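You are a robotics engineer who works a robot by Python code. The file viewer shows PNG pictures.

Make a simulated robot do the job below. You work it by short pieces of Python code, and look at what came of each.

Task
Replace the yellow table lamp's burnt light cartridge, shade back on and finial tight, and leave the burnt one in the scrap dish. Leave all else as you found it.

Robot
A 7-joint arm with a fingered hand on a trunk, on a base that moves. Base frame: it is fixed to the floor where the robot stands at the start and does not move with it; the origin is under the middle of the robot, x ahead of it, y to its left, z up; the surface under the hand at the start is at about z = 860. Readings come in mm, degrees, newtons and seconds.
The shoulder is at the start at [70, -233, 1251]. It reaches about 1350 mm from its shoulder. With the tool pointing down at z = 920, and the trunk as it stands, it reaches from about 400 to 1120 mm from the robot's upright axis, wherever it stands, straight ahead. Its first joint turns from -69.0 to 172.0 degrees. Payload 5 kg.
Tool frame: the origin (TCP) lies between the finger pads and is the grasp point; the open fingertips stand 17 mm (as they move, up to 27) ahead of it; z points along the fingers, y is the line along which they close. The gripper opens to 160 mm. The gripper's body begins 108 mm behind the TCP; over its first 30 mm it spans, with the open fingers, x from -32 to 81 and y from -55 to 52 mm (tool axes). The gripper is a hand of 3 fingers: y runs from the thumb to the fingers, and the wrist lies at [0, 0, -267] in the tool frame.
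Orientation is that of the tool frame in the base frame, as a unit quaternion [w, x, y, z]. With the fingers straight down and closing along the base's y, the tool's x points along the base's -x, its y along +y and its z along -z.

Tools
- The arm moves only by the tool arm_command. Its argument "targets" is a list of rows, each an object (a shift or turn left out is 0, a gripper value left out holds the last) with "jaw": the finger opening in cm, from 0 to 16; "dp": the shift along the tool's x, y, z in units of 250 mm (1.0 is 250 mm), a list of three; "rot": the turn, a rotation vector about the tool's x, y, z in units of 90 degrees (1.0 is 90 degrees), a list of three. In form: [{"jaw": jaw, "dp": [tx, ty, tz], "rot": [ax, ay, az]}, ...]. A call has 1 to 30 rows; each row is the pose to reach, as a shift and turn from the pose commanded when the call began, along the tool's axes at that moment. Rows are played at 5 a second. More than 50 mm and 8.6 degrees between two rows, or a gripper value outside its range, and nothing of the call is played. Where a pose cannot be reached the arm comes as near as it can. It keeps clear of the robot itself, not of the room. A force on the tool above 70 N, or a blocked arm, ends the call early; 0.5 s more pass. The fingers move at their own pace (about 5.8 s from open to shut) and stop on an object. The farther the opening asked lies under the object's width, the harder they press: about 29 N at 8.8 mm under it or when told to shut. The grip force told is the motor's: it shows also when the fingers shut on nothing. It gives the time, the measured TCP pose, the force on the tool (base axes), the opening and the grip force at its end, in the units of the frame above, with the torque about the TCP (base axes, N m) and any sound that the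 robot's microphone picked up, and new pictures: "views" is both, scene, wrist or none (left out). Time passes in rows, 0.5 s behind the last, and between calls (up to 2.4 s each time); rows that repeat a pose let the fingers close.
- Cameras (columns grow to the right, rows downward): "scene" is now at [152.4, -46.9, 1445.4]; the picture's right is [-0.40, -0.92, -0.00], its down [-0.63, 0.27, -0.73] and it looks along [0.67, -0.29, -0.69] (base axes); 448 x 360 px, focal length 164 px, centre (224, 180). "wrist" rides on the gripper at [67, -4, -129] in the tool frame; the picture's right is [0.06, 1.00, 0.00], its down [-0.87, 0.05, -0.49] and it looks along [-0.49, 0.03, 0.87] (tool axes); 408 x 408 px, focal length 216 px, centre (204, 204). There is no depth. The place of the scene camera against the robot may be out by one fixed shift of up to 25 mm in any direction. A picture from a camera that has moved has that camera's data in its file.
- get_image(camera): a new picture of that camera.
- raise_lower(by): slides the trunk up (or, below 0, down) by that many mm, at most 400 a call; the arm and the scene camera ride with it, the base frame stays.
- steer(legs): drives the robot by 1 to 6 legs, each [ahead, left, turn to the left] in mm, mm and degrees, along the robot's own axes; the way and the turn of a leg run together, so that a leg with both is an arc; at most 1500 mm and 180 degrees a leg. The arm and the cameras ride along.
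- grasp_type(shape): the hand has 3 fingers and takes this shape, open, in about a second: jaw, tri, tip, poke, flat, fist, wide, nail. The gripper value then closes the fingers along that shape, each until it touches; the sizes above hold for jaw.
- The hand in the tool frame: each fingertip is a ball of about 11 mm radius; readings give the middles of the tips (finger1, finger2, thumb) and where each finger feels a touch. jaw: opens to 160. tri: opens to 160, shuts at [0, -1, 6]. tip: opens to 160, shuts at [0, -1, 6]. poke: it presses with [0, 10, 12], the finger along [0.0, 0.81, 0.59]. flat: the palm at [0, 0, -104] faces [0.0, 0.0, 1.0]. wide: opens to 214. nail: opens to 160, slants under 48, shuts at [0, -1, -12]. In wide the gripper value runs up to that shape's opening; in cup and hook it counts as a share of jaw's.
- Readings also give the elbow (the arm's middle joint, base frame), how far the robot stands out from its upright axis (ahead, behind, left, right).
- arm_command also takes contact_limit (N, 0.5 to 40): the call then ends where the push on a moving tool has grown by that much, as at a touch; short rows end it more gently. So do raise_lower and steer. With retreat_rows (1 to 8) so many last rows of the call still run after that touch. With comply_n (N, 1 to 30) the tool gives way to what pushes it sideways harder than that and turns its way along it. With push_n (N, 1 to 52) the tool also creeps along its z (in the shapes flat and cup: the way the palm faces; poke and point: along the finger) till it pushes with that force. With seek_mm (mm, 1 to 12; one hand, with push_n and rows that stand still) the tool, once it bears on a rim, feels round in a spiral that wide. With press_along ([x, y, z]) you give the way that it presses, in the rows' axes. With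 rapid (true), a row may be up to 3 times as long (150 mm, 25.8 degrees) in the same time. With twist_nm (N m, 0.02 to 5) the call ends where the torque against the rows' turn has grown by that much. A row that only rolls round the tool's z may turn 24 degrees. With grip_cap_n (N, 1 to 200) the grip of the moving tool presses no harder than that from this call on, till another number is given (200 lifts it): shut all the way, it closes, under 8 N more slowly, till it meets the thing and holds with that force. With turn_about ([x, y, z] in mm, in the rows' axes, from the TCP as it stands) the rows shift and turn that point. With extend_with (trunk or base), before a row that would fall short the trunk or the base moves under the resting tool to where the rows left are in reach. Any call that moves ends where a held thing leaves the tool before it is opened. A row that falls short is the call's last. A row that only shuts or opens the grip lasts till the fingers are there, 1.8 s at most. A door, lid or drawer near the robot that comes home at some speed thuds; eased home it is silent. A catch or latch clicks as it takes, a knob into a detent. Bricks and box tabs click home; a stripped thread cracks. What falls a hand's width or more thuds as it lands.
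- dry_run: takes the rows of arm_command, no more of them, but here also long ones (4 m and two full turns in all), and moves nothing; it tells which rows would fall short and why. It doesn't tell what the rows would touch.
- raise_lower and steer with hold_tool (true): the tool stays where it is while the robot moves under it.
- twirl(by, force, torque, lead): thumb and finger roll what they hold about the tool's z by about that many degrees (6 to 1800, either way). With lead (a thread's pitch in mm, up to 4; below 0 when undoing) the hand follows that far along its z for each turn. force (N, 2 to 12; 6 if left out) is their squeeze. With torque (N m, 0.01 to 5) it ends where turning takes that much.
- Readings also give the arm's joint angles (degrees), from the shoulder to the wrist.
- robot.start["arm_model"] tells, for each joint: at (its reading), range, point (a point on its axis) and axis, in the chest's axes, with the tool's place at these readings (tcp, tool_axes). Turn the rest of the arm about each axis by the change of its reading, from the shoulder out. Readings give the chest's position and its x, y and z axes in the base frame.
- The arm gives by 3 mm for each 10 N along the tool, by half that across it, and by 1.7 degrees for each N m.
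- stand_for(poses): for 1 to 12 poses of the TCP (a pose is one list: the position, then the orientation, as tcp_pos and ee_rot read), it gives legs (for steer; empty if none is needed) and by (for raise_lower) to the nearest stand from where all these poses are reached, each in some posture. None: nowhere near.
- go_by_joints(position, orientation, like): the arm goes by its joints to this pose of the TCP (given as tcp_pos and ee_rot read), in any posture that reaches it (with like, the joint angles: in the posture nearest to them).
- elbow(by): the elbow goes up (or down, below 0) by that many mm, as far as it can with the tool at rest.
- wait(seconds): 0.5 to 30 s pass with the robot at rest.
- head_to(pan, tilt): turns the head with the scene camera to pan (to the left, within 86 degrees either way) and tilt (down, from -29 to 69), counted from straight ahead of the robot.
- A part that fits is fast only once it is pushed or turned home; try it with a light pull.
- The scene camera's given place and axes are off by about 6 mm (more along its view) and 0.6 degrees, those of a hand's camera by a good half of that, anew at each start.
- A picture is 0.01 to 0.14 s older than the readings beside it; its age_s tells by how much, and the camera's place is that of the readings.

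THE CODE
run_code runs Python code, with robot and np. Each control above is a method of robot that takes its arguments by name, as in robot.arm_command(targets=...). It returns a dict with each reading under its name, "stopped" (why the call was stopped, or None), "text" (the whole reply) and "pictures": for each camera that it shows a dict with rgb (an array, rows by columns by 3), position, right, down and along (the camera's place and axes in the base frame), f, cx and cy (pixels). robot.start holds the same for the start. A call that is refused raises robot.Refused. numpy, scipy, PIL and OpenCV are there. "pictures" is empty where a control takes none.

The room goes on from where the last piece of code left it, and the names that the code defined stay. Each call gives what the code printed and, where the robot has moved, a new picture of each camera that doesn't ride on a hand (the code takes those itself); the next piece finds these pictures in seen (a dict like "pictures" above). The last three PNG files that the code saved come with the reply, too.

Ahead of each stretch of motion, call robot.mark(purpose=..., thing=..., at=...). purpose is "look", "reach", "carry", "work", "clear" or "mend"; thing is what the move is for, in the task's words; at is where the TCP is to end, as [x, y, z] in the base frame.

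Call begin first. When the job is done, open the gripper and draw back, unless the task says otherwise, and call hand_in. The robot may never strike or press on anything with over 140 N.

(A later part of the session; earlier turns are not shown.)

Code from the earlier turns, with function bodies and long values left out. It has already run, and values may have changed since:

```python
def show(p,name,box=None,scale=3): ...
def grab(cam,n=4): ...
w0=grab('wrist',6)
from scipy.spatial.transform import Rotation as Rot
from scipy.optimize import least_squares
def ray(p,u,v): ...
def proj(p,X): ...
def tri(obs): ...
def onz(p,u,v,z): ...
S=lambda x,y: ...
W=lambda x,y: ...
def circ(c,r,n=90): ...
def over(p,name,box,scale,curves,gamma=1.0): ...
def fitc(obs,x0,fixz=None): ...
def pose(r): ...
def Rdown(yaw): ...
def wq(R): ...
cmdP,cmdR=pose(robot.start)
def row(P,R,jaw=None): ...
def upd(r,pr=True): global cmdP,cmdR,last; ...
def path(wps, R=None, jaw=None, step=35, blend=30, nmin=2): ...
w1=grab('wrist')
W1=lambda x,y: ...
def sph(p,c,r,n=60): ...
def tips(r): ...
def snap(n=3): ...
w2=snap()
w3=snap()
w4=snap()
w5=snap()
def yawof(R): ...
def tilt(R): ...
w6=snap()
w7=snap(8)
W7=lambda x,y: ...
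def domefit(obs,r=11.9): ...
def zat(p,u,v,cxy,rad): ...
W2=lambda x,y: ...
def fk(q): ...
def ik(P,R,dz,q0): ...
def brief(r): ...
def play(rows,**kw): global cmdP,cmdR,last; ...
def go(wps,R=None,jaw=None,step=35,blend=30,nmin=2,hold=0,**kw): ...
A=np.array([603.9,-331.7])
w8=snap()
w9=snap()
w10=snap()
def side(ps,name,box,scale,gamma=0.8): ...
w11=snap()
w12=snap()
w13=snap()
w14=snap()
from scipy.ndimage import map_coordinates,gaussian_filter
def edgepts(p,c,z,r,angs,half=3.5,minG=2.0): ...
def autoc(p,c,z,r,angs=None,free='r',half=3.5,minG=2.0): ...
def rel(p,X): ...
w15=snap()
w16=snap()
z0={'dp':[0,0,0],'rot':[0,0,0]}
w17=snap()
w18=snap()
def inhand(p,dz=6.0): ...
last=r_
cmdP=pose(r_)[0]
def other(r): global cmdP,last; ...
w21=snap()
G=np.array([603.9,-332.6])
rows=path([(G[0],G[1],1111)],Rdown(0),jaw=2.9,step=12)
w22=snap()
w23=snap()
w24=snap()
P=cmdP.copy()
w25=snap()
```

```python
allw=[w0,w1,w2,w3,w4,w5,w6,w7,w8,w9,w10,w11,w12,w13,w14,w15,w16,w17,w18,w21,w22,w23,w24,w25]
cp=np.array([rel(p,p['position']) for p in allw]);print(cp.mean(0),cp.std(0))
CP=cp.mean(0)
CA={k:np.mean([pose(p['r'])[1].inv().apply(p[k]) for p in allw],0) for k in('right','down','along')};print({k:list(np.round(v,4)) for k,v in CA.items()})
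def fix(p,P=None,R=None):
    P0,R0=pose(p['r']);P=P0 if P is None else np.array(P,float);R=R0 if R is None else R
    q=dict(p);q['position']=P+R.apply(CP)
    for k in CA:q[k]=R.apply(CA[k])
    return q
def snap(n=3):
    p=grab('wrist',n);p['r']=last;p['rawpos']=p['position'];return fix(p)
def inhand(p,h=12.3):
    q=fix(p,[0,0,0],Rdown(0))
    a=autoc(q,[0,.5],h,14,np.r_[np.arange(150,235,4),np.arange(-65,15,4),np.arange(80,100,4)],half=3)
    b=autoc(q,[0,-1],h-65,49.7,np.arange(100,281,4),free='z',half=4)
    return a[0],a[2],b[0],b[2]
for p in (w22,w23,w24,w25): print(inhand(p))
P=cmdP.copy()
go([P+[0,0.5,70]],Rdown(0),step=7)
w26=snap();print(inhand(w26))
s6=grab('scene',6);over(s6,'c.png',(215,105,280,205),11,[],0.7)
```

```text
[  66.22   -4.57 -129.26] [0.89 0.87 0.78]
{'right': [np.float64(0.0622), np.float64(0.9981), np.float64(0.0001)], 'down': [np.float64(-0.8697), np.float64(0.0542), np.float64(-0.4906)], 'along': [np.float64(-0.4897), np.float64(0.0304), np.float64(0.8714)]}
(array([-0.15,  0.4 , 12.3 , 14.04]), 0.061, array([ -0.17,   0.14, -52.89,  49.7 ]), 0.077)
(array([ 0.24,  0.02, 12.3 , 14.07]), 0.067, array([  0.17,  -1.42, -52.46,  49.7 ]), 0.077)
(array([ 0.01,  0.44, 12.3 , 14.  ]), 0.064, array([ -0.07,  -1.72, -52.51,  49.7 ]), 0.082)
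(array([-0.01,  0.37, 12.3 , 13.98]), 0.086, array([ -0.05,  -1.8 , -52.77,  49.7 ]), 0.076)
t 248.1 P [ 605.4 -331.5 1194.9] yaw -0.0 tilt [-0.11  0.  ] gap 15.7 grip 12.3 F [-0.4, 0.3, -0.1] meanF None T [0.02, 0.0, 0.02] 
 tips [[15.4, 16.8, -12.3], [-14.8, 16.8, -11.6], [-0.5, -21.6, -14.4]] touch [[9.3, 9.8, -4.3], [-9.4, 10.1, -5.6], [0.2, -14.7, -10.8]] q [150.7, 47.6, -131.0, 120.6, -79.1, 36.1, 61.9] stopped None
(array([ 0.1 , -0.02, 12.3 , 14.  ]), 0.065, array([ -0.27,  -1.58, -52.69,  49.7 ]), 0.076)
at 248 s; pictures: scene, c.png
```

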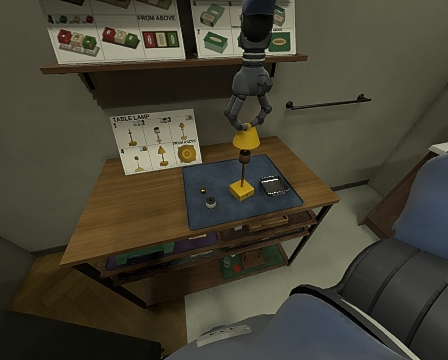

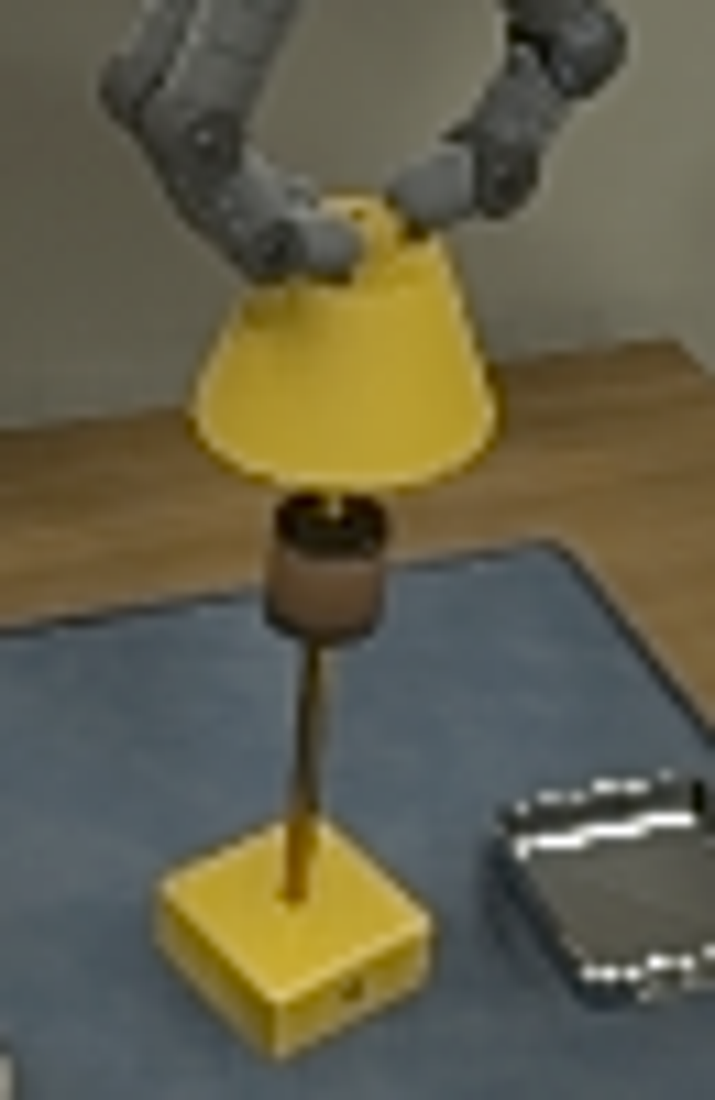

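```python
CP=np.array([66.5,-4.45,-129.25])
r_=go([(760,-255,1195),(760,-255,930)],Rdown(0),step=18,blend=75)
w27=snap();print(inhand(w27))
if not r_['stopped']:
    P=cmdP.copy()
    play([row(P-[0,0,d],cmdR) for d in (2.5,5,7,8.5,10,11,12,13,14,15,16)],contact_limit=2.5)
w28=snap();print(inhand(w28))
over(w28,'a.png',(0,0,408,408),2.5,[],0.7)
```

```text
t 254.3 P [ 756.9 -255.   930.8] yaw -0.0 tilt [-0.11  0.  ] gap 15.6 grip 11.9 F [0.9, -1.0, -0.9] meanF None T [-0.01, 0.03, 0.01] 
 tips [[15.4, 16.8, -12.3], [-14.7, 15.9, -11.3], [0.5, -22.1, -12.6]] touch [[8.8, 10.8, -3.7], [-9.3, 9.2, -5.0], [0.7, -14.2, -11.1]] q [117.5, 38.0, -126.0, 106.2, -66.9, 15.4, 64.4] stopped None
(array([-0.37, -0.37, 12.3 , 13.93]), 0.064, array([ -0.61,  -0.45, -53.24,  49.7 ]), 0.067)
t 256.5 P [ 757.  -255.2  919.3] yaw 0.1 tilt [-0.11 -0.  ] gap 15.7 grip 11.6 F [-0.5, 0.0, -0.3] meanF None T [-0.02, -0.02, -0.04] 
 tips [[15.4, 16.8, -12.3], [-14.7, 15.9, -11.3], [0.5, -22.1, -12.6]] touch [[9.6, 10.4, -4.3], [-8.6, 8.8, -3.6], [-0.4, -13.8, -10.7]] q [116.5, 38.1, -126.0, 106.1, -66.5, 14.6, 64.4] stopped stopped in row 9: the force on the tool changed by as much as was asked; the commanded pose now lies on the row's line, as far along as the tool got
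  >> stopped in row 9: the force on the tool changed by as much as was asked; the commanded pose now lies on the row's line, as far along as the tool got
(array([-0.39, -0.41, 12.3 , 13.96]), 0.062, array([ -0.32,  -0.38, -53.44,  49.7 ]), 0.036)
at 257 s; pictures: scene, a.png
```

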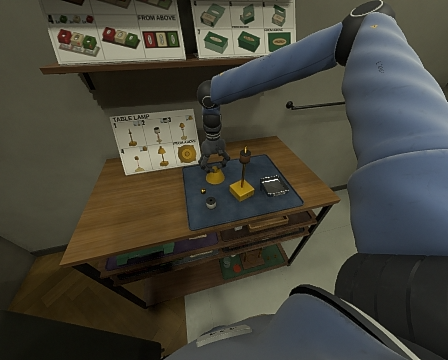

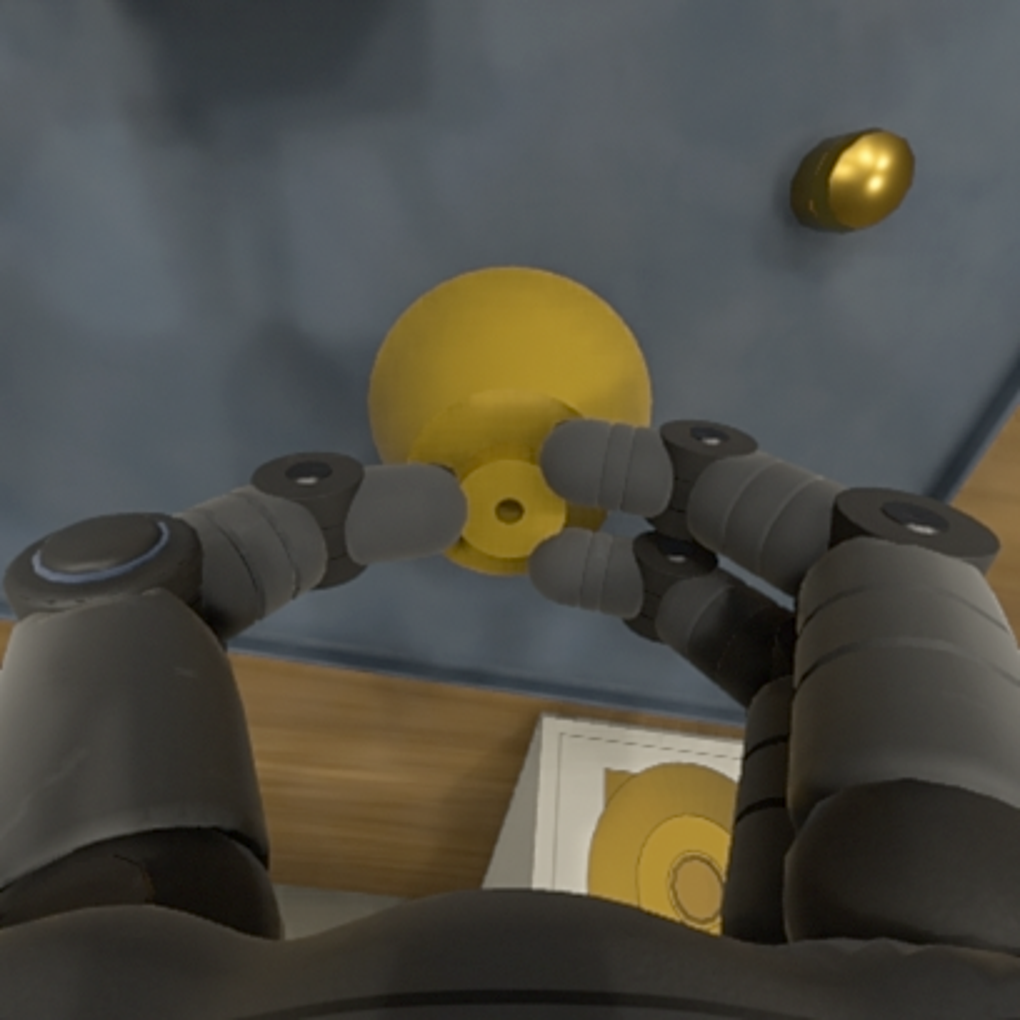

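```python
shadeP=cmdP.copy()
robot.mark(purpose='clear',thing='shade',at=[757,-255,975])
P=cmdP.copy()
play([row(P,cmdR,2.2),row(P,cmdR,2.8),row(P+[0,0,4],cmdR,3.3),row(P+[0,0,18],cmdR,3.6),row(P+[0,0,40],cmdR,3.6),row(P+[0,0,56],cmdR,3.6)])
w29=snap()
robot.mark(purpose='reach',thing='burnt light cartridge',at=[604,-332,1092])
other(robot.grasp_type(shape='jaw'))
go([(757,-255,1170),(604,-332,1170),(604,-332,1145)],Rdown(0),jaw=6.5,step=32,blend=50)
w30=snap(5)
over(w30,'a.png',(165,110,245,200),12,[],0.6)
over(w30,'b.png',(0,0,408,408),2.5,[],0.7)
```

```text
t 259.0 P [ 757.4 -253.5  975. ] yaw 0.1 tilt [-0.11  0.11] gap 34.8 grip 0.1 F [-0.1, -0.1, -0.6] meanF None T [-0.02, -0.01, 0.01] 
 tips [[15.4, 28.7, -12.0], [-15.0, 27.7, -11.8], [0.2, -30.4, -13.2]] touch None q [120.5, 38.2, -124.6, 106.0, -69.6, 18.5, 63.9] stopped None
t 259.9 P [ 757.  -253.7  975.2] yaw 0.1 tilt [-0.11 -0.  ] gap 158.1 grip 0.1 F [-0.1, 0.6, 0.2] meanF None T [0.02, 0.01, 0.01] 
 tips [[14.9, 86.8, 7.5], [-15.0, 87.9, 7.2], [0.2, -91.3, 5.9]] touch None q [120.5, 38.2, -124.6, 106.1, -69.6, 18.5, 64.0] stopped None
t 263.5 P [ 604.5 -332.7 1146.1] yaw -0.0 tilt [-0.11  0.  ] gap 65.6 grip 0.1 F [-0.5, 0.3, 0.6] meanF None T [0.0, -0.01, -0.02] 
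 tips [[14.5, 43.1, 5.6], [-14.6, 42.8, 5.5], [0.5, -44.8, 5.3]] touch None q [146.3, 49.5, -130.5, 122.8, -77.3, 31.2, 64.1] stopped None
at 264 s; pictures: scene, a.png, b.png
```

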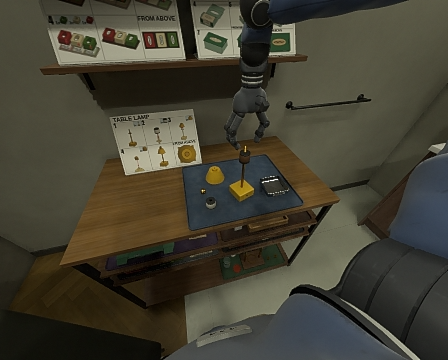

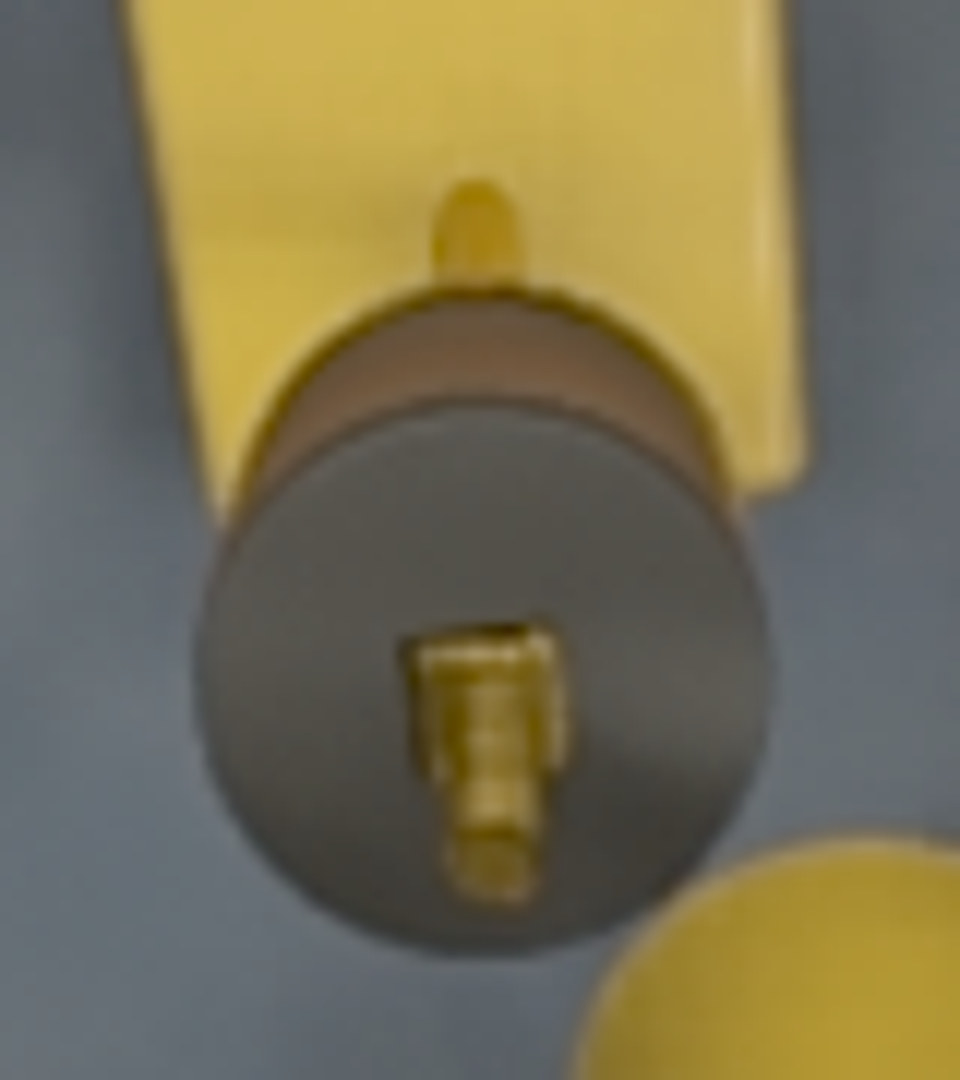

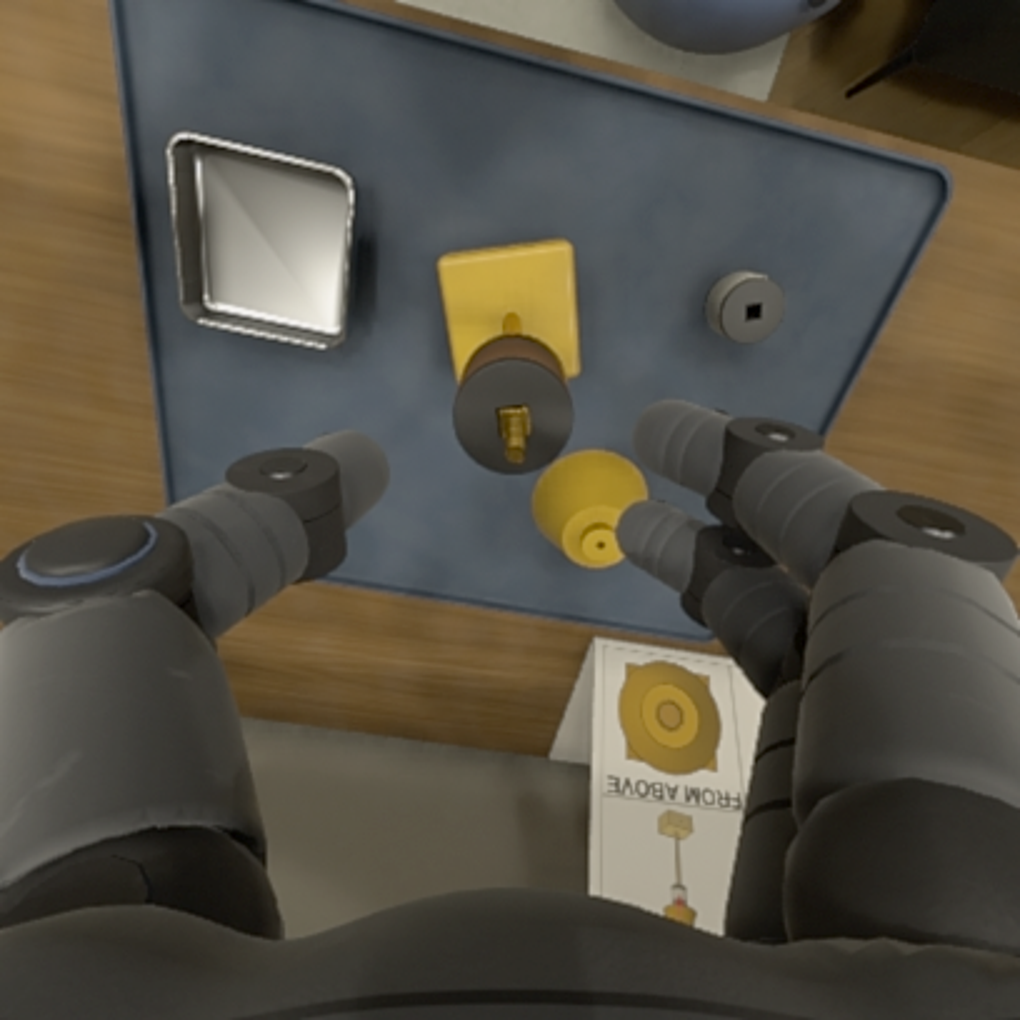

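```python
f11=fix(w11);f1=fix(w1);f0=fix(w0)
hc=[(384,115),(617,72),(644,370),(424,410)]
X,e=tri([(f11,150+520/10,25.2),(f1,725.5/2.5,318.5/2.5),(f0,1040/5.5,364/5.5),(w30,753.5/2.5,311/2.5)]);print(X,e)
H=np.array([onz(f11,150+x/10,y/10,X[2]) for x,y in hc]);print(H,H.mean(0))
def sq(H):
    d=np.roll(H,-1,0)-H;return np.linalg.norm(d,axis=1),(np.degrees(np.arctan2(d[:,1],d[:,0]))+45)%90-45
print(sq(H))
print(autoc(f11,H.mean(0)[:2],X[2],21,np.arange(-100,101,5)))
for z in (1098,1100,1102): print(autoc(w30,A,z,21))
B=np.array([onz(w30,x/2.5,y/2.5,903) for x,y in [(438,256),(572,238),(580,376)]]);print(B,sq(B))
print(sq(np.array([onz(w30,165+x/12,110+y/12,903) for x,y in [(125,0),(210,500),(808,440),(783,0)]])))
D=[tri([(w30,a_[0]/2.5,a_[1]/2.5),(f1,b_[0]/2.5,b_[1]/2.5)]) for a_,b_ in [((168,131),(181,154))]]
for z in (880,890): 
    D=np.array([onz(w30,x/2.5,y/2.5,z) for x,y in [(168,131),(355,174),(343,349),(183,318)]]);print(D,D.mean(0))
```

```text
[ 589.05 -173.94  901.17] [0.6, 0.3, 0.6, 1.1]
[[ 585.1  -180.33  901.17]
 [ 582.92 -169.81  901.17]
 [ 593.64 -167.64  901.17]
 [ 595.85 -178.09  901.17]] [ 589.38 -173.97  901.17]
(array([10.73, 10.93, 10.68, 10.99]), array([11.68, 11.45, 11.99, 11.76]))
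(array([ 590.45, -174.  ,  901.17,   20.86]), 40, 0.093)
(array([ 601.59, -332.11, 1098.  ,   21.06]), 72, 0.143)
(array([ 600.88, -332.18, 1100.  ,   20.82]), 72, 0.154)
(array([ 600.18, -332.24, 1102.  ,   20.59]), 72, 0.141)
[[ 567.89 -380.37  903.  ]
 [ 552.68 -298.02  903.  ]
 [ 637.39 -282.4   903.  ]] (array([ 83.74,  86.13, 120.12]), array([ 10.46,  10.45, -35.35]))
(array([67.2 , 86.44, 58.48, 86.98]), array([10.4 ,  9.32, 10.46,  3.56]))
[[ 511.42 -544.96  880.  ]
 [ 526.58 -434.39  880.  ]
 [ 634.68 -451.28  880.  ]
 [ 620.19 -560.98  880.  ]] [ 573.22 -497.9   880.  ]
[[ 512.1  -539.7   890.  ]
 [ 526.87 -431.93  890.  ]
 [ 632.25 -448.39  890.  ]
 [ 618.12 -555.32  890.  ]] [ 572.34 -493.84  890.  ]
at 264 s; pictures: none, as the robot has not moved
```

```python
go([(602.8,-332.8,1090)],Rdown(0),jaw=5.4,step=16)
w31=snap(5)
over(w31,'a.png',(160,145,250,245),11,[],0.6)
for z in (1092,1095,1098,1101): print(autoc(w30,A,z,21,np.arange(-90,91,5)),autoc(w31,A,z,21,np.arange(-90,91,5)))
```

```text
t 264.9 P [ 604.6 -333.3 1087.6] yaw -0.0 tilt [-0.23  0.  ] gap 54.5 grip 0.1 F [-0.1, -0.4, 0.8] meanF None T [-0.02, -0.01, 0.04] 
 tips [[15.2, 37.9, 6.8], [-14.8, 38.0, 6.0], [-0.8, -39.0, 5.2]] touch None q [142.2, 50.5, -131.8, 125.2, -74.0, 25.8, 66.4] stopped None
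(array([ 604.32, -331.83, 1092.  ,   21.45]), 37, 0.095) (array([ 606.9 , -332.81, 1092.  ,   21.48]), 37, 0.01)
(array([ 603.25, -331.94, 1095.  ,   21.09]), 37, 0.085) (array([ 605.26, -332.92, 1095.  ,   20.97]), 37, 0.01)
(array([ 602.18, -332.02, 1098.  ,   20.73]), 37, 0.091) (array([ 603.64, -333.04, 1098.  ,   20.44]), 37, 0.052)
(array([ 601.07, -332.09, 1101.  ,   20.41]), 37, 0.088) (array([ 600.88, -331.98, 1101.  ,   21.4 ]), 37, 0.256)
at 265 s; pictures: scene, a.png
```

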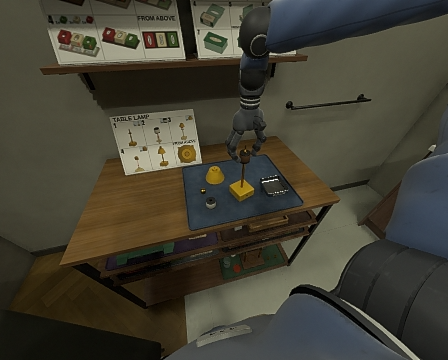

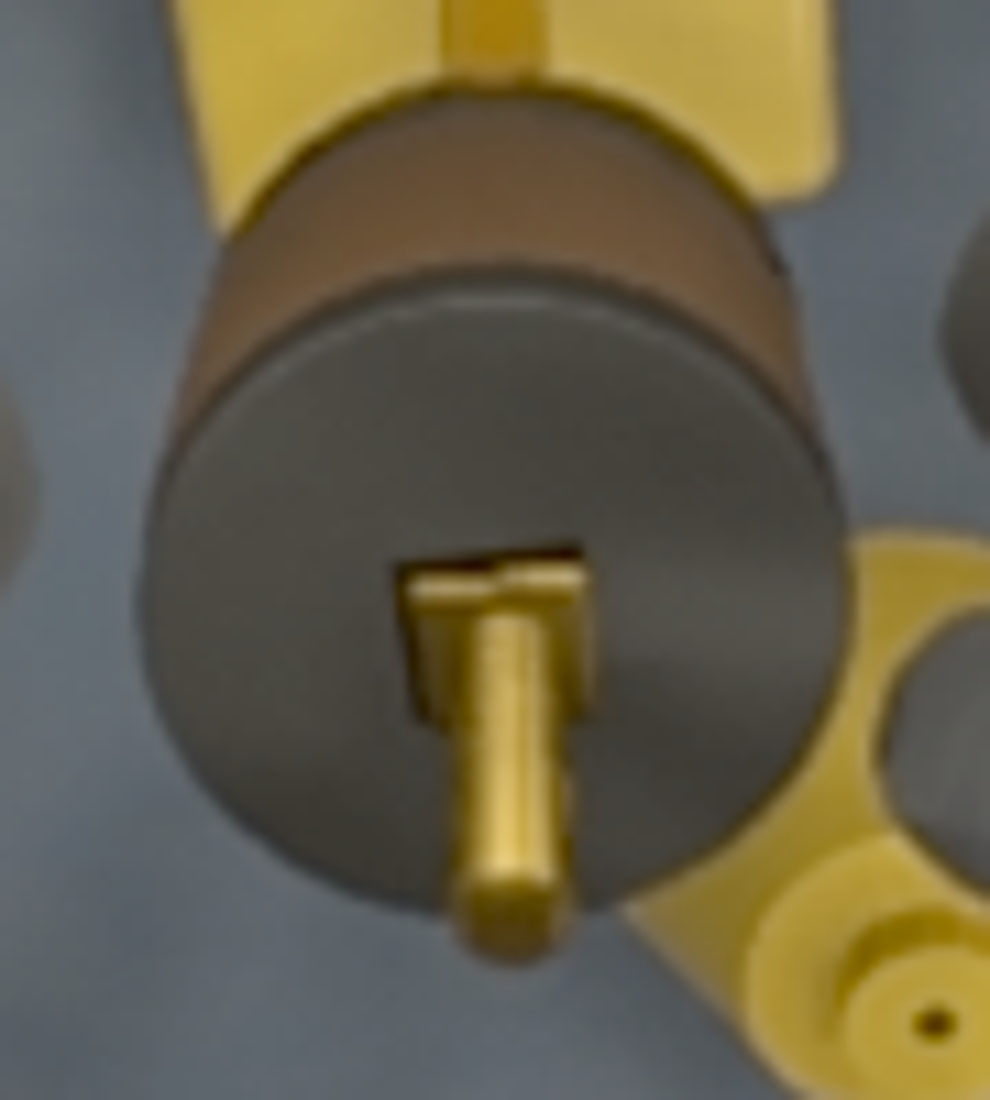

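```python
P=cmdP+[0.7,0,0]
play([row(P,cmdR,4.6),row(P,cmdR,0),row(P,cmdR,0),row(P,cmdR,0)],grip_cap_n=10)
w32=snap()
def cart(p,h=7.3,angs=np.r_[np.arange(-60,-12,4),np.arange(12,45,4),np.arange(80,100,4),np.arange(-100,-60,4)]):
    q=fix(p,[0,0,0],Rdown(0));return autoc(q,[0,.5],h,21,angs,free='z',half=3)
print(cart(w31),cart(w32))
robot.mark(purpose='carry',thing='burnt light cartridge',at=[573,-496,897])
P=cmdP.copy()
play([row(P+[0,0,d],cmdR) for d in (2,6,11,16,21,26,31,36,41)],contact_limit=3.5)
w33=snap();print(cart(w33))
side([w32,w33],'a.png',(145,100,265,245),6,0.6)
print(robot.dry_run(targets=path([(cmdP[0],cmdP[1],1180),(590,-430,1172),(573,-496,1020),(573,-496,910)],Rdown(0),step=30,blend=30))['text'])
```

```text
t 267.2 P [ 604.  -333.  1088.3] yaw 0.1 tilt [-0.11 -0.  ] gap 35.5 grip 10.0 F [0.7, -0.5, -0.4] meanF [0.08, -0.97, 0.43] T [0.01, -0.01, 0.0] 
 tips [[15.3, 28.7, 6.2], [-14.6, 28.0, 5.2], [-0.3, -28.4, 4.6]] touch [[10.7, 20.9, 6.3], [-11.3, 20.1, 6.0], [-0.2, -17.9, 4.1]] q [142.2, 50.5, -131.8, 125.1, -74.0, 25.8, 66.3] stopped None
(array([ 0.68,  0.41,  7.33, 21.  ]), 36, 0.058) (array([ 1.68,  1.96,  5.77, 21.  ]), 36, 0.078)
t 269.4 P [ 603.6 -333.  1130.2] yaw 0.1 tilt [-0.11 -0.  ] gap 35.5 grip 10.4 F [0.6, -0.6, -1.5] meanF None T [0.0, 0.02, 0.01] 
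 tips [[15.3, 28.7, 6.2], [-14.6, 28.0, 5.2], [-0.3, -28.4, 4.6]] touch [[11.5, 19.8, 6.9], [-11.0, 20.0, 6.3], [0.8, -17.7, 4.8]] q [145.3, 49.9, -130.9, 123.7, -76.3, 29.7, 64.8] stopped None
(array([ 2.19,  1.99,  5.23, 21.  ]), 35, 0.083)
every row is in reach
fingertips at the last pose, as now bent (base frame): [[558.0, -468.0, 903.0], [588.0, -468.0, 903.0], [573.0, -524.0, 906.0]]
at 269 s; pictures: scene, a.png
```

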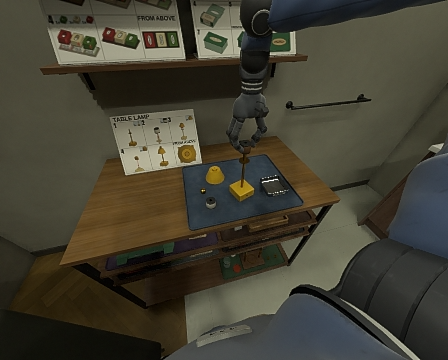

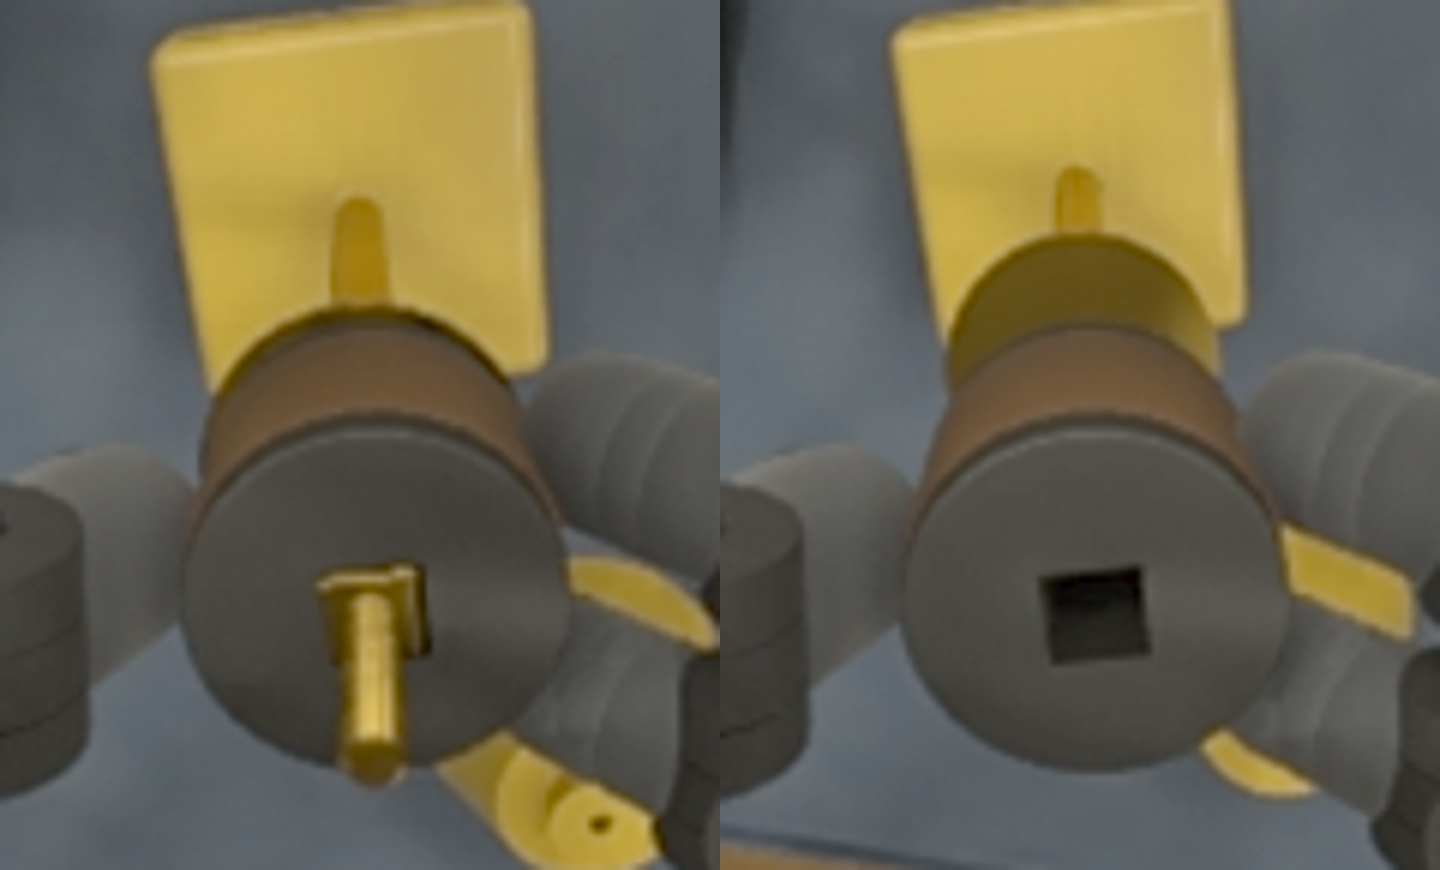

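```python
r_=go([(cmdP[0],cmdP[1]-0.5,1190),(590,-430,1175),(573,-497,1020),(573,-497,912)],Rdown(0),step=32,blend=26)
w34=snap()
if not r_['stopped']:
    P=cmdP.copy()
    play([row(P-[0,0,d],cmdR) for d in (3,6,8.5,10.5,12,13.5,15,16.5,18,19.5,21)],contact_limit=2.5)
w35=snap();print(cart(w34),cart(w35))
over(w35,'a.png',(0,0,408,408),2.5,[],0.7)
```

```text
t 273.5 P [ 572.5 -497.2  910.9] yaw -0.0 tilt [-0.23  0.  ] gap 35.5 grip 10.1 F [0.6, -0.3, 0.2] meanF None T [-0.05, 0.0, -0.01] 
 tips [[15.3, 28.7, 6.2], [-14.6, 28.0, 5.2], [-0.3, -28.4, 4.6]] touch [[11.0, 20.2, 5.7], [-10.6, 19.9, 5.7], [-0.1, -17.4, 3.6]] q [130.6, 70.5, -136.5, 122.5, -77.3, 6.4, 47.4] stopped None
t 275.8 P [ 572.4 -498.4  896.8] yaw 0.1 tilt [-0.11 -0.  ] gap 35.5 grip 10.4 F [-0.3, -0.6, -0.2] meanF None T [-0.01, -0.02, 0.03] 
 tips [[15.3, 28.7, 6.2], [-14.6, 28.0, 5.2], [-0.3, -28.4, 4.6]] touch [[10.3, 19.8, 6.3], [-12.3, 20.1, 6.4], [0.2, -18.3, 4.3]] q [128.9, 70.7, -136.5, 122.2, -76.1, 5.1, 47.1] stopped stopped in row 9: the force on the tool changed by as much as was asked; the commanded pose now lies on the row's line, as far along as the tool got
  >> stopped in row 9: the force on the tool changed by as much as was asked; the commanded pose now lies on the row's line, as far along as the tool got
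(array([ 1.85,  1.77,  5.78, 21.  ]), 35, 0.259) (array([ 2.01,  1.96,  5.53, 21.  ]), 36, 0.126)
at 276 s; pictures: scene, a.png
```

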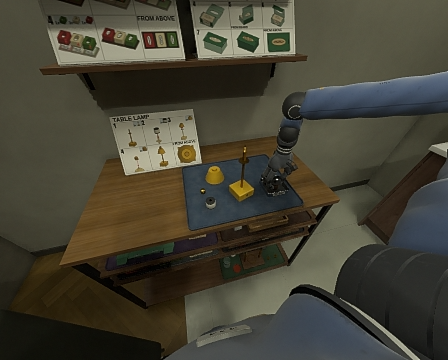

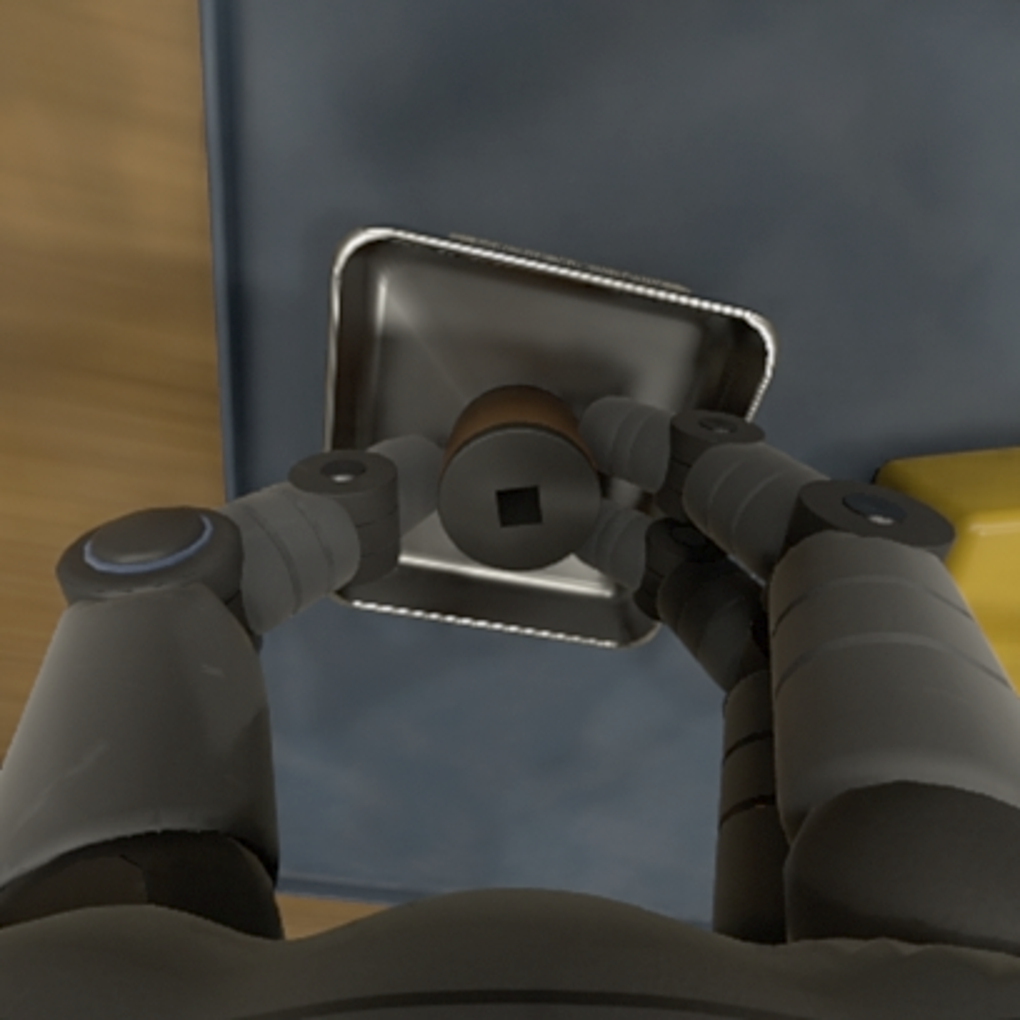

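```python
robot.mark(purpose='clear',thing='burnt light cartridge',at=[573,-497,945])
P=cmdP.copy()
play([row(P,cmdR,4.3),row(P,cmdR,5.0),row(P+[0,0,4],cmdR,5.2),row(P+[0,0,20],cmdR,5.2),row(P+[0,0,48],cmdR,5.4)])
robot.mark(purpose='reach',thing='new light cartridge',at=[589,-175,895])
rows=path([(573,-497,1030),(575,-445,1170),(580,-215,1170),(589,-175.5,1040),(589,-175.5,935)],Rdown(0),jaw=5.6,step=42,blend=40)
print(len(rows),robot.dry_run(targets=rows)['text'])
play(rows)
w36=snap(5)
over(w36,'a.png',(0,0,408,408),2.5,[],0.7)
print(autoc(w36,(589.4,-174),901,21,np.arange(-100,101,5),free='z'))
```

```text
t 278.1 P [ 573.7 -496.4  944.8] yaw 0.1 tilt [0. 0.] gap 54.4 grip 0.0 F [-0.3, -0.2, 0.9] meanF None T [0.01, 0.04, -0.02] 
 tips [[15.5, 37.4, 5.8], [-14.3, 37.2, 5.9], [-0.2, -38.9, 5.5]] touch None q [132.2, 71.2, -133.6, 122.7, -80.9, 8.7, 47.2] stopped None
23 every row is in reach
fingertips at the last pose, as now bent (base frame): [[574.0, -139.0, 928.0], [604.0, -139.0, 928.0], [589.0, -215.0, 929.0]]
t 283.2 P [ 588.4 -175.9  933.7] yaw 0.1 tilt [-0.11 -0.  ] gap 56.4 grip 0.1 F [0.6, -1.0, -0.7] meanF None T [0.01, -0.02, 0.02] 
 tips [[15.6, 38.4, 5.1], [-14.8, 37.5, 6.5], [-0.4, -40.0, 5.3]] touch None q [122.9, 36.2, -126.6, 129.6, -61.9, 10.5, 87.5] stopped None
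numpy/_core/fromnumeric.py:3860: RuntimeWarning: Mean of empty slice.
  return _methods._mean(a, axis=axis, dtype=dtype,
numpy/_core/_methods.py:144: RuntimeWarning: invalid value encountered in scalar divide
  ret = ret.dtype.type(ret / rcount)
(array([ 525.83, -201.16, 1063.08,   21.  ]), 0, nan)
at 283 s; pictures: scene, a.png
```

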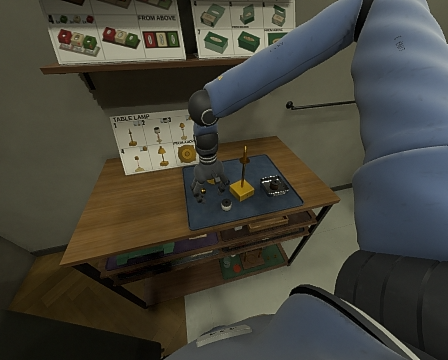

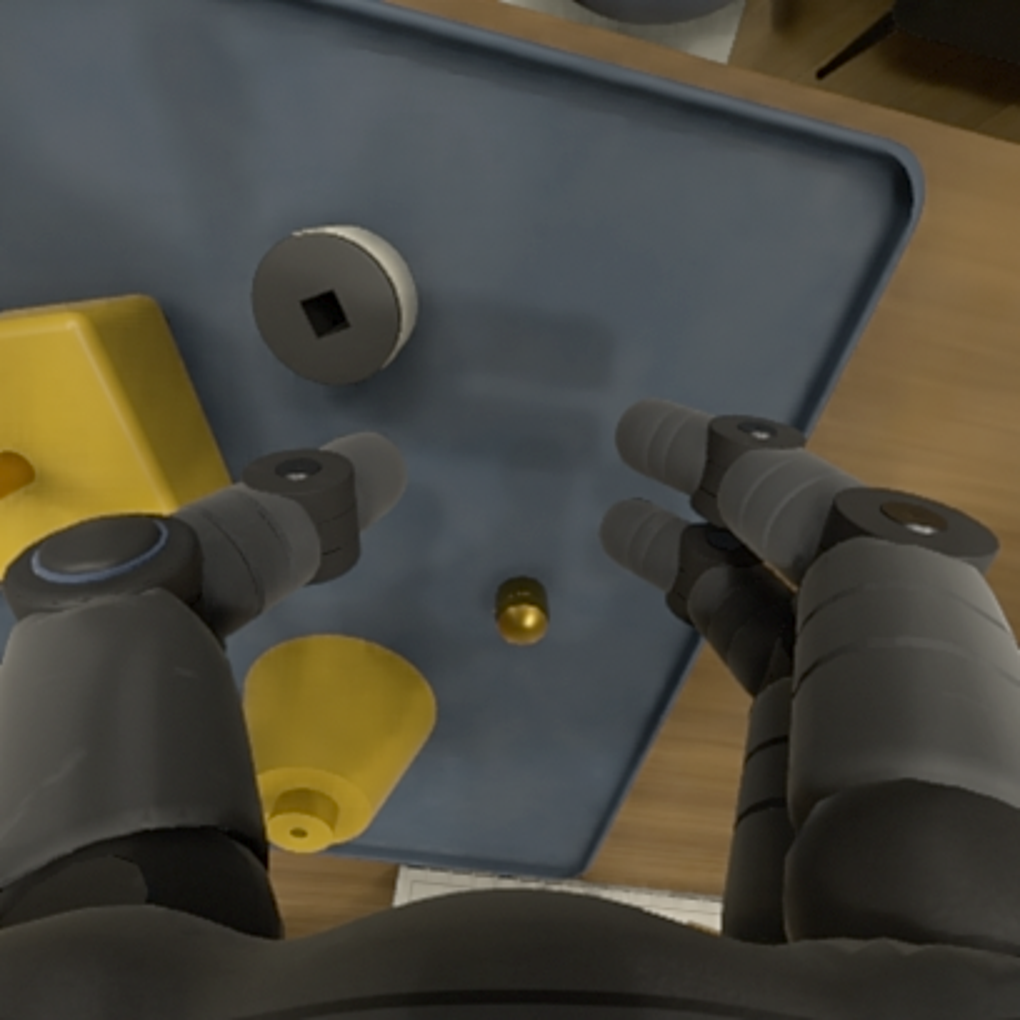

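```python
w36=snap(5)
c0=onz(w36,325/2.5,313/2.5,901)
C=autoc(w36,c0[:2],901,21,np.arange(-170,1,5),free='z');print(c0,C)
def autosq(p,c,z,side,yaw,half=2.5,sides=(0,1,2,3),span=0.32,fixside=False):
    img=np.stack([gaussian_filter(p['rgb'][...,k].astype(float),0.5) for k in range(3)],-1)
    x=np.array([c[0],c[1],side,yaw],float)
    for it in range(3):
        obs=[]
        for k in sides:
            a=np.radians(x[3]+90*k);e=np.array([np.cos(a),np.sin(a),0]);t=np.array([-e[1],e[0],0])
            for f in np.linspace(-span,span,9):
                X=np.r_[x[:2],z]+e*x[2]/2+t*f*x[2]
                u=proj(p,X)[0];tt=proj(p,X+t*.1)[0]-u;tt/=np.linalg.norm(tt);n=np.array([-tt[1],tt[0]]);s=np.arange(-half,half+.01,.1)
                prof=np.stack([map_coordinates(img[...,j],[u[1]+s*n[1]-.5,u[0]+s*n[0]-.5],order=1) for j in range(3)],-1)
                g=np.linalg.norm(np.gradient(gaussian_filter(prof,(5,0),mode='nearest'),axis=0),axis=1);i=np.argmax(g)
                obs.append((k,onz(p,*(u+s[i]*n),z)[:2]))
        q=least_squares(lambda x:[(X-x[:2])@[np.cos(np.radians(x[3]+90*k)),np.sin(np.radians(x[3]+90*k))]-(side if fixside else x[2])/2 for k,X in obs]+[1e-3*(x[2]-side)],x,loss='cauchy',f_scale=.2);x=q.x
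    return x,round(float(np.median(np.abs(q.fun))),3)
H=np.array([onz(w36,x/2.5,y/2.5,901) for x,y in [(300,301),(334,290),(350,327),(318,338)]]);print(sq(H),H.mean(0))
Hs=autosq(w36,H.mean(0),C[0][2],10.8,sq(H)[1].mean());print(Hs)
for p in (w30,w31,w32,w33): print('base',autosq(p,A,903,86,10.5,sides=(1,2,3),span=.25))
q=fix(w33,[0,0,0],Rdown(0));print('burnt hole',autosq(q,(1,2),5.5,10.8,10))
print('base now',autosq(w36,A,903,86,10.5,sides=(2,),span=.2,fixside=True), onz(w36,78/2.5,312/2.5,903),onz(w36,152/2.5,293/2.5,866))
```

```text
[ 551.95 -231.43  901.  ] (array([ 551.92, -230.27,  902.5 ,   21.  ]), 35, 0.071)
(array([10.47, 10.42, 10.25, 10.69]), array([19.76, 20.6 , 21.22, 21.76])) [ 552.3  -231.31  901.  ]
(array([ 552.1 , -230.9 ,   10.64,   21.81]), 0.014)
base (array([ 602.76, -331.96,   84.66,   10.46]), 0.132)
base (array([ 602.69, -333.07,   84.57,   10.27]), 0.126)
base (array([ 603.63, -332.23,   84.57,   10.32]), 0.164)
base (array([ 601.96, -332.83,   84.8 ,   10.58]), 0.149)
burnt hole (array([ 2.  ,  2.13, 11.14, 10.18]), 0.072)
base now (array([ 609.57, -335.36,   86.  ,   10.66]), 0.003) [ 555.77 -300.13  903.  ] [ 555.61 -300.61  866.  ]
at 283 s; pictures: none, as the robot has not moved
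```

```python
yw=-78.6
G=np.r_[552.0,-230.6,0]-Rot.from_euler('z',yw,degrees=True).apply([0.3,1.8,0])
robot.mark(purpose='reach',thing='new light cartridge',at=[float(G[0]),float(G[1]),895.5])
rows=path([(G[0],G[1],926)],Rdown(yw),jaw=5.6)
print(robot.dry_run(targets=rows)['text'])
play(rows)
w37=snap(4)
C=autoc(w37,(552,-230.6),902,21,yw+np.arange(-100,101,5),free='z');print(C,autosq(w37,C[0][:2],C[0][2],10.8,21.8))
over(w37,'a.png',(0,0,408,408),2.5,[],0.7)
```

```text
every row is in reach
fingertips at the last pose, as now bent (base frame): [[585.0, -209.0, 920.0], [591.0, -238.0, 920.0], [511.0, -239.0, 921.0]]
t 286.6 P [ 552.1 -230.8  927. ] yaw -78.4 tilt [-0.03  0.32] gap 56.4 grip 0.0 F [-0.5, 0.2, 0.3] meanF None T [0.04, -0.02, 0.01] 
 tips [[15.6, 38.4, 5.1], [-14.8, 37.5, 6.5], [-0.4, -40.0, 5.3]] touch None q [119.9, 45.6, -122.8, 134.7, -68.3, 7.2, 163.0] stopped None
(array([ 551.96, -232.51,  898.05,   21.  ]), 41, 0.097) (array([ 552.35, -232.65,   10.88,   20.89]), 0.062)
at 287 s; pictures: scene, a.png
```

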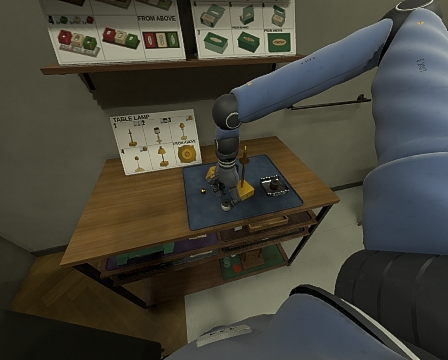

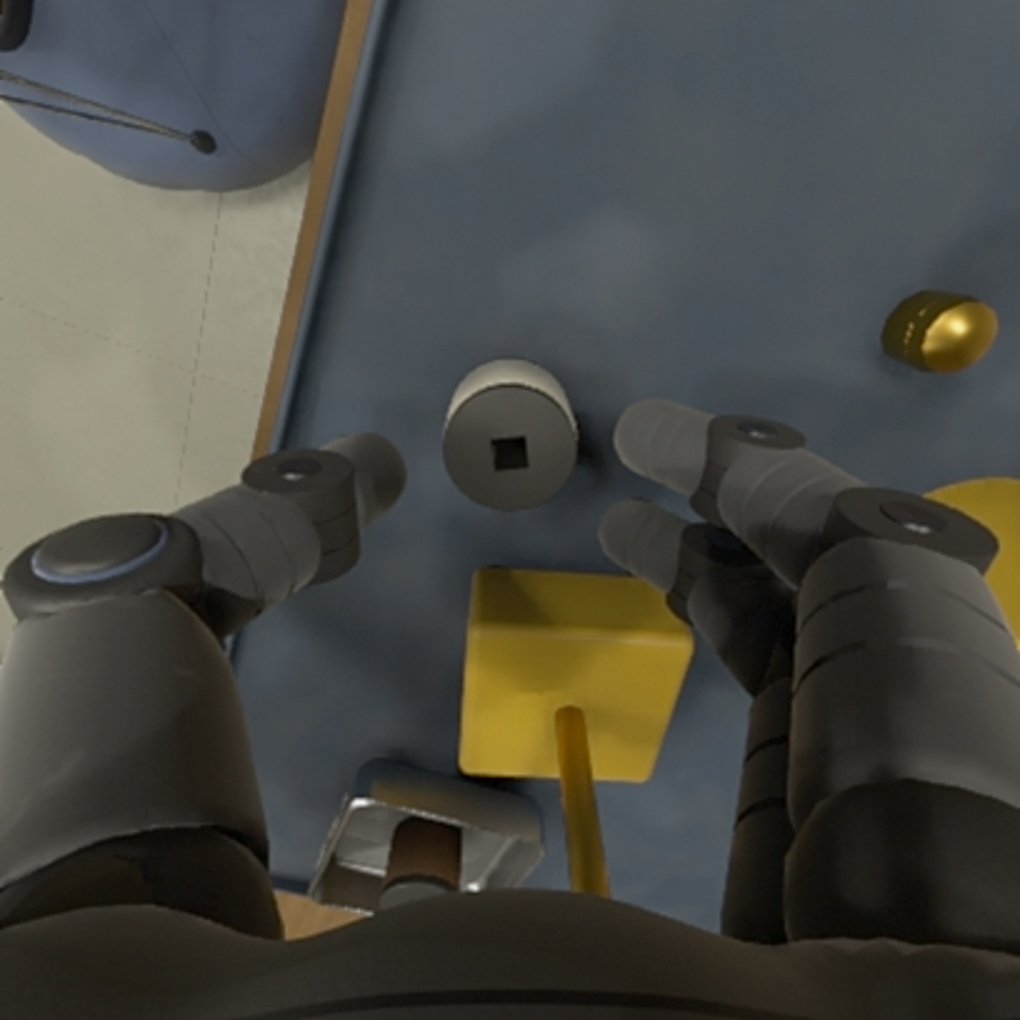

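```python
G=cmdP+[-1.7,-0.5,-31.3]
rows=path([G],Rdown(yw),jaw=5.2,step=12)
rows+=[row(G,Rdown(yw),4.6),row(G,Rdown(yw),0),row(G,Rdown(yw),0),row(G,Rdown(yw),0)]
play(rows,grip_cap_n=10)
w38=snap(4);print(cart(w38,6))
q=fix(w38,[0,0,0],Rdown(0));print('hole',autosq(q,(0,2),6,10.8,10))
side([w33,w38],'a.png',(145,130,265,245),6,0.6)
```

```text
t 289.7 P [ 549.3 -231.6  895.3] yaw -78.4 tilt [-0.11  0.23] gap 35.7 grip 9.6 F [0.4, -1.1, 0.7] meanF [-0.25, -0.21, 0.02] T [0.01, 0.0, -0.02] 
 tips [[14.8, 28.2, 6.2], [-15.3, 26.7, 5.9], [0.4, -28.4, 3.9]] touch [[10.8, 20.4, 6.1], [-11.9, 20.6, 6.0], [-0.1, -18.6, 4.3]] q [117.1, 45.2, -124.3, 134.4, -66.9, 3.6, 162.7] stopped None
(array([ 2.8 ,  1.58,  1.54, 21.  ]), 36, 0.144)
hole (array([ 0.04,  1.61, 10.81, 10.46]), 0.065)
at 290 s; pictures: scene, a.png
```

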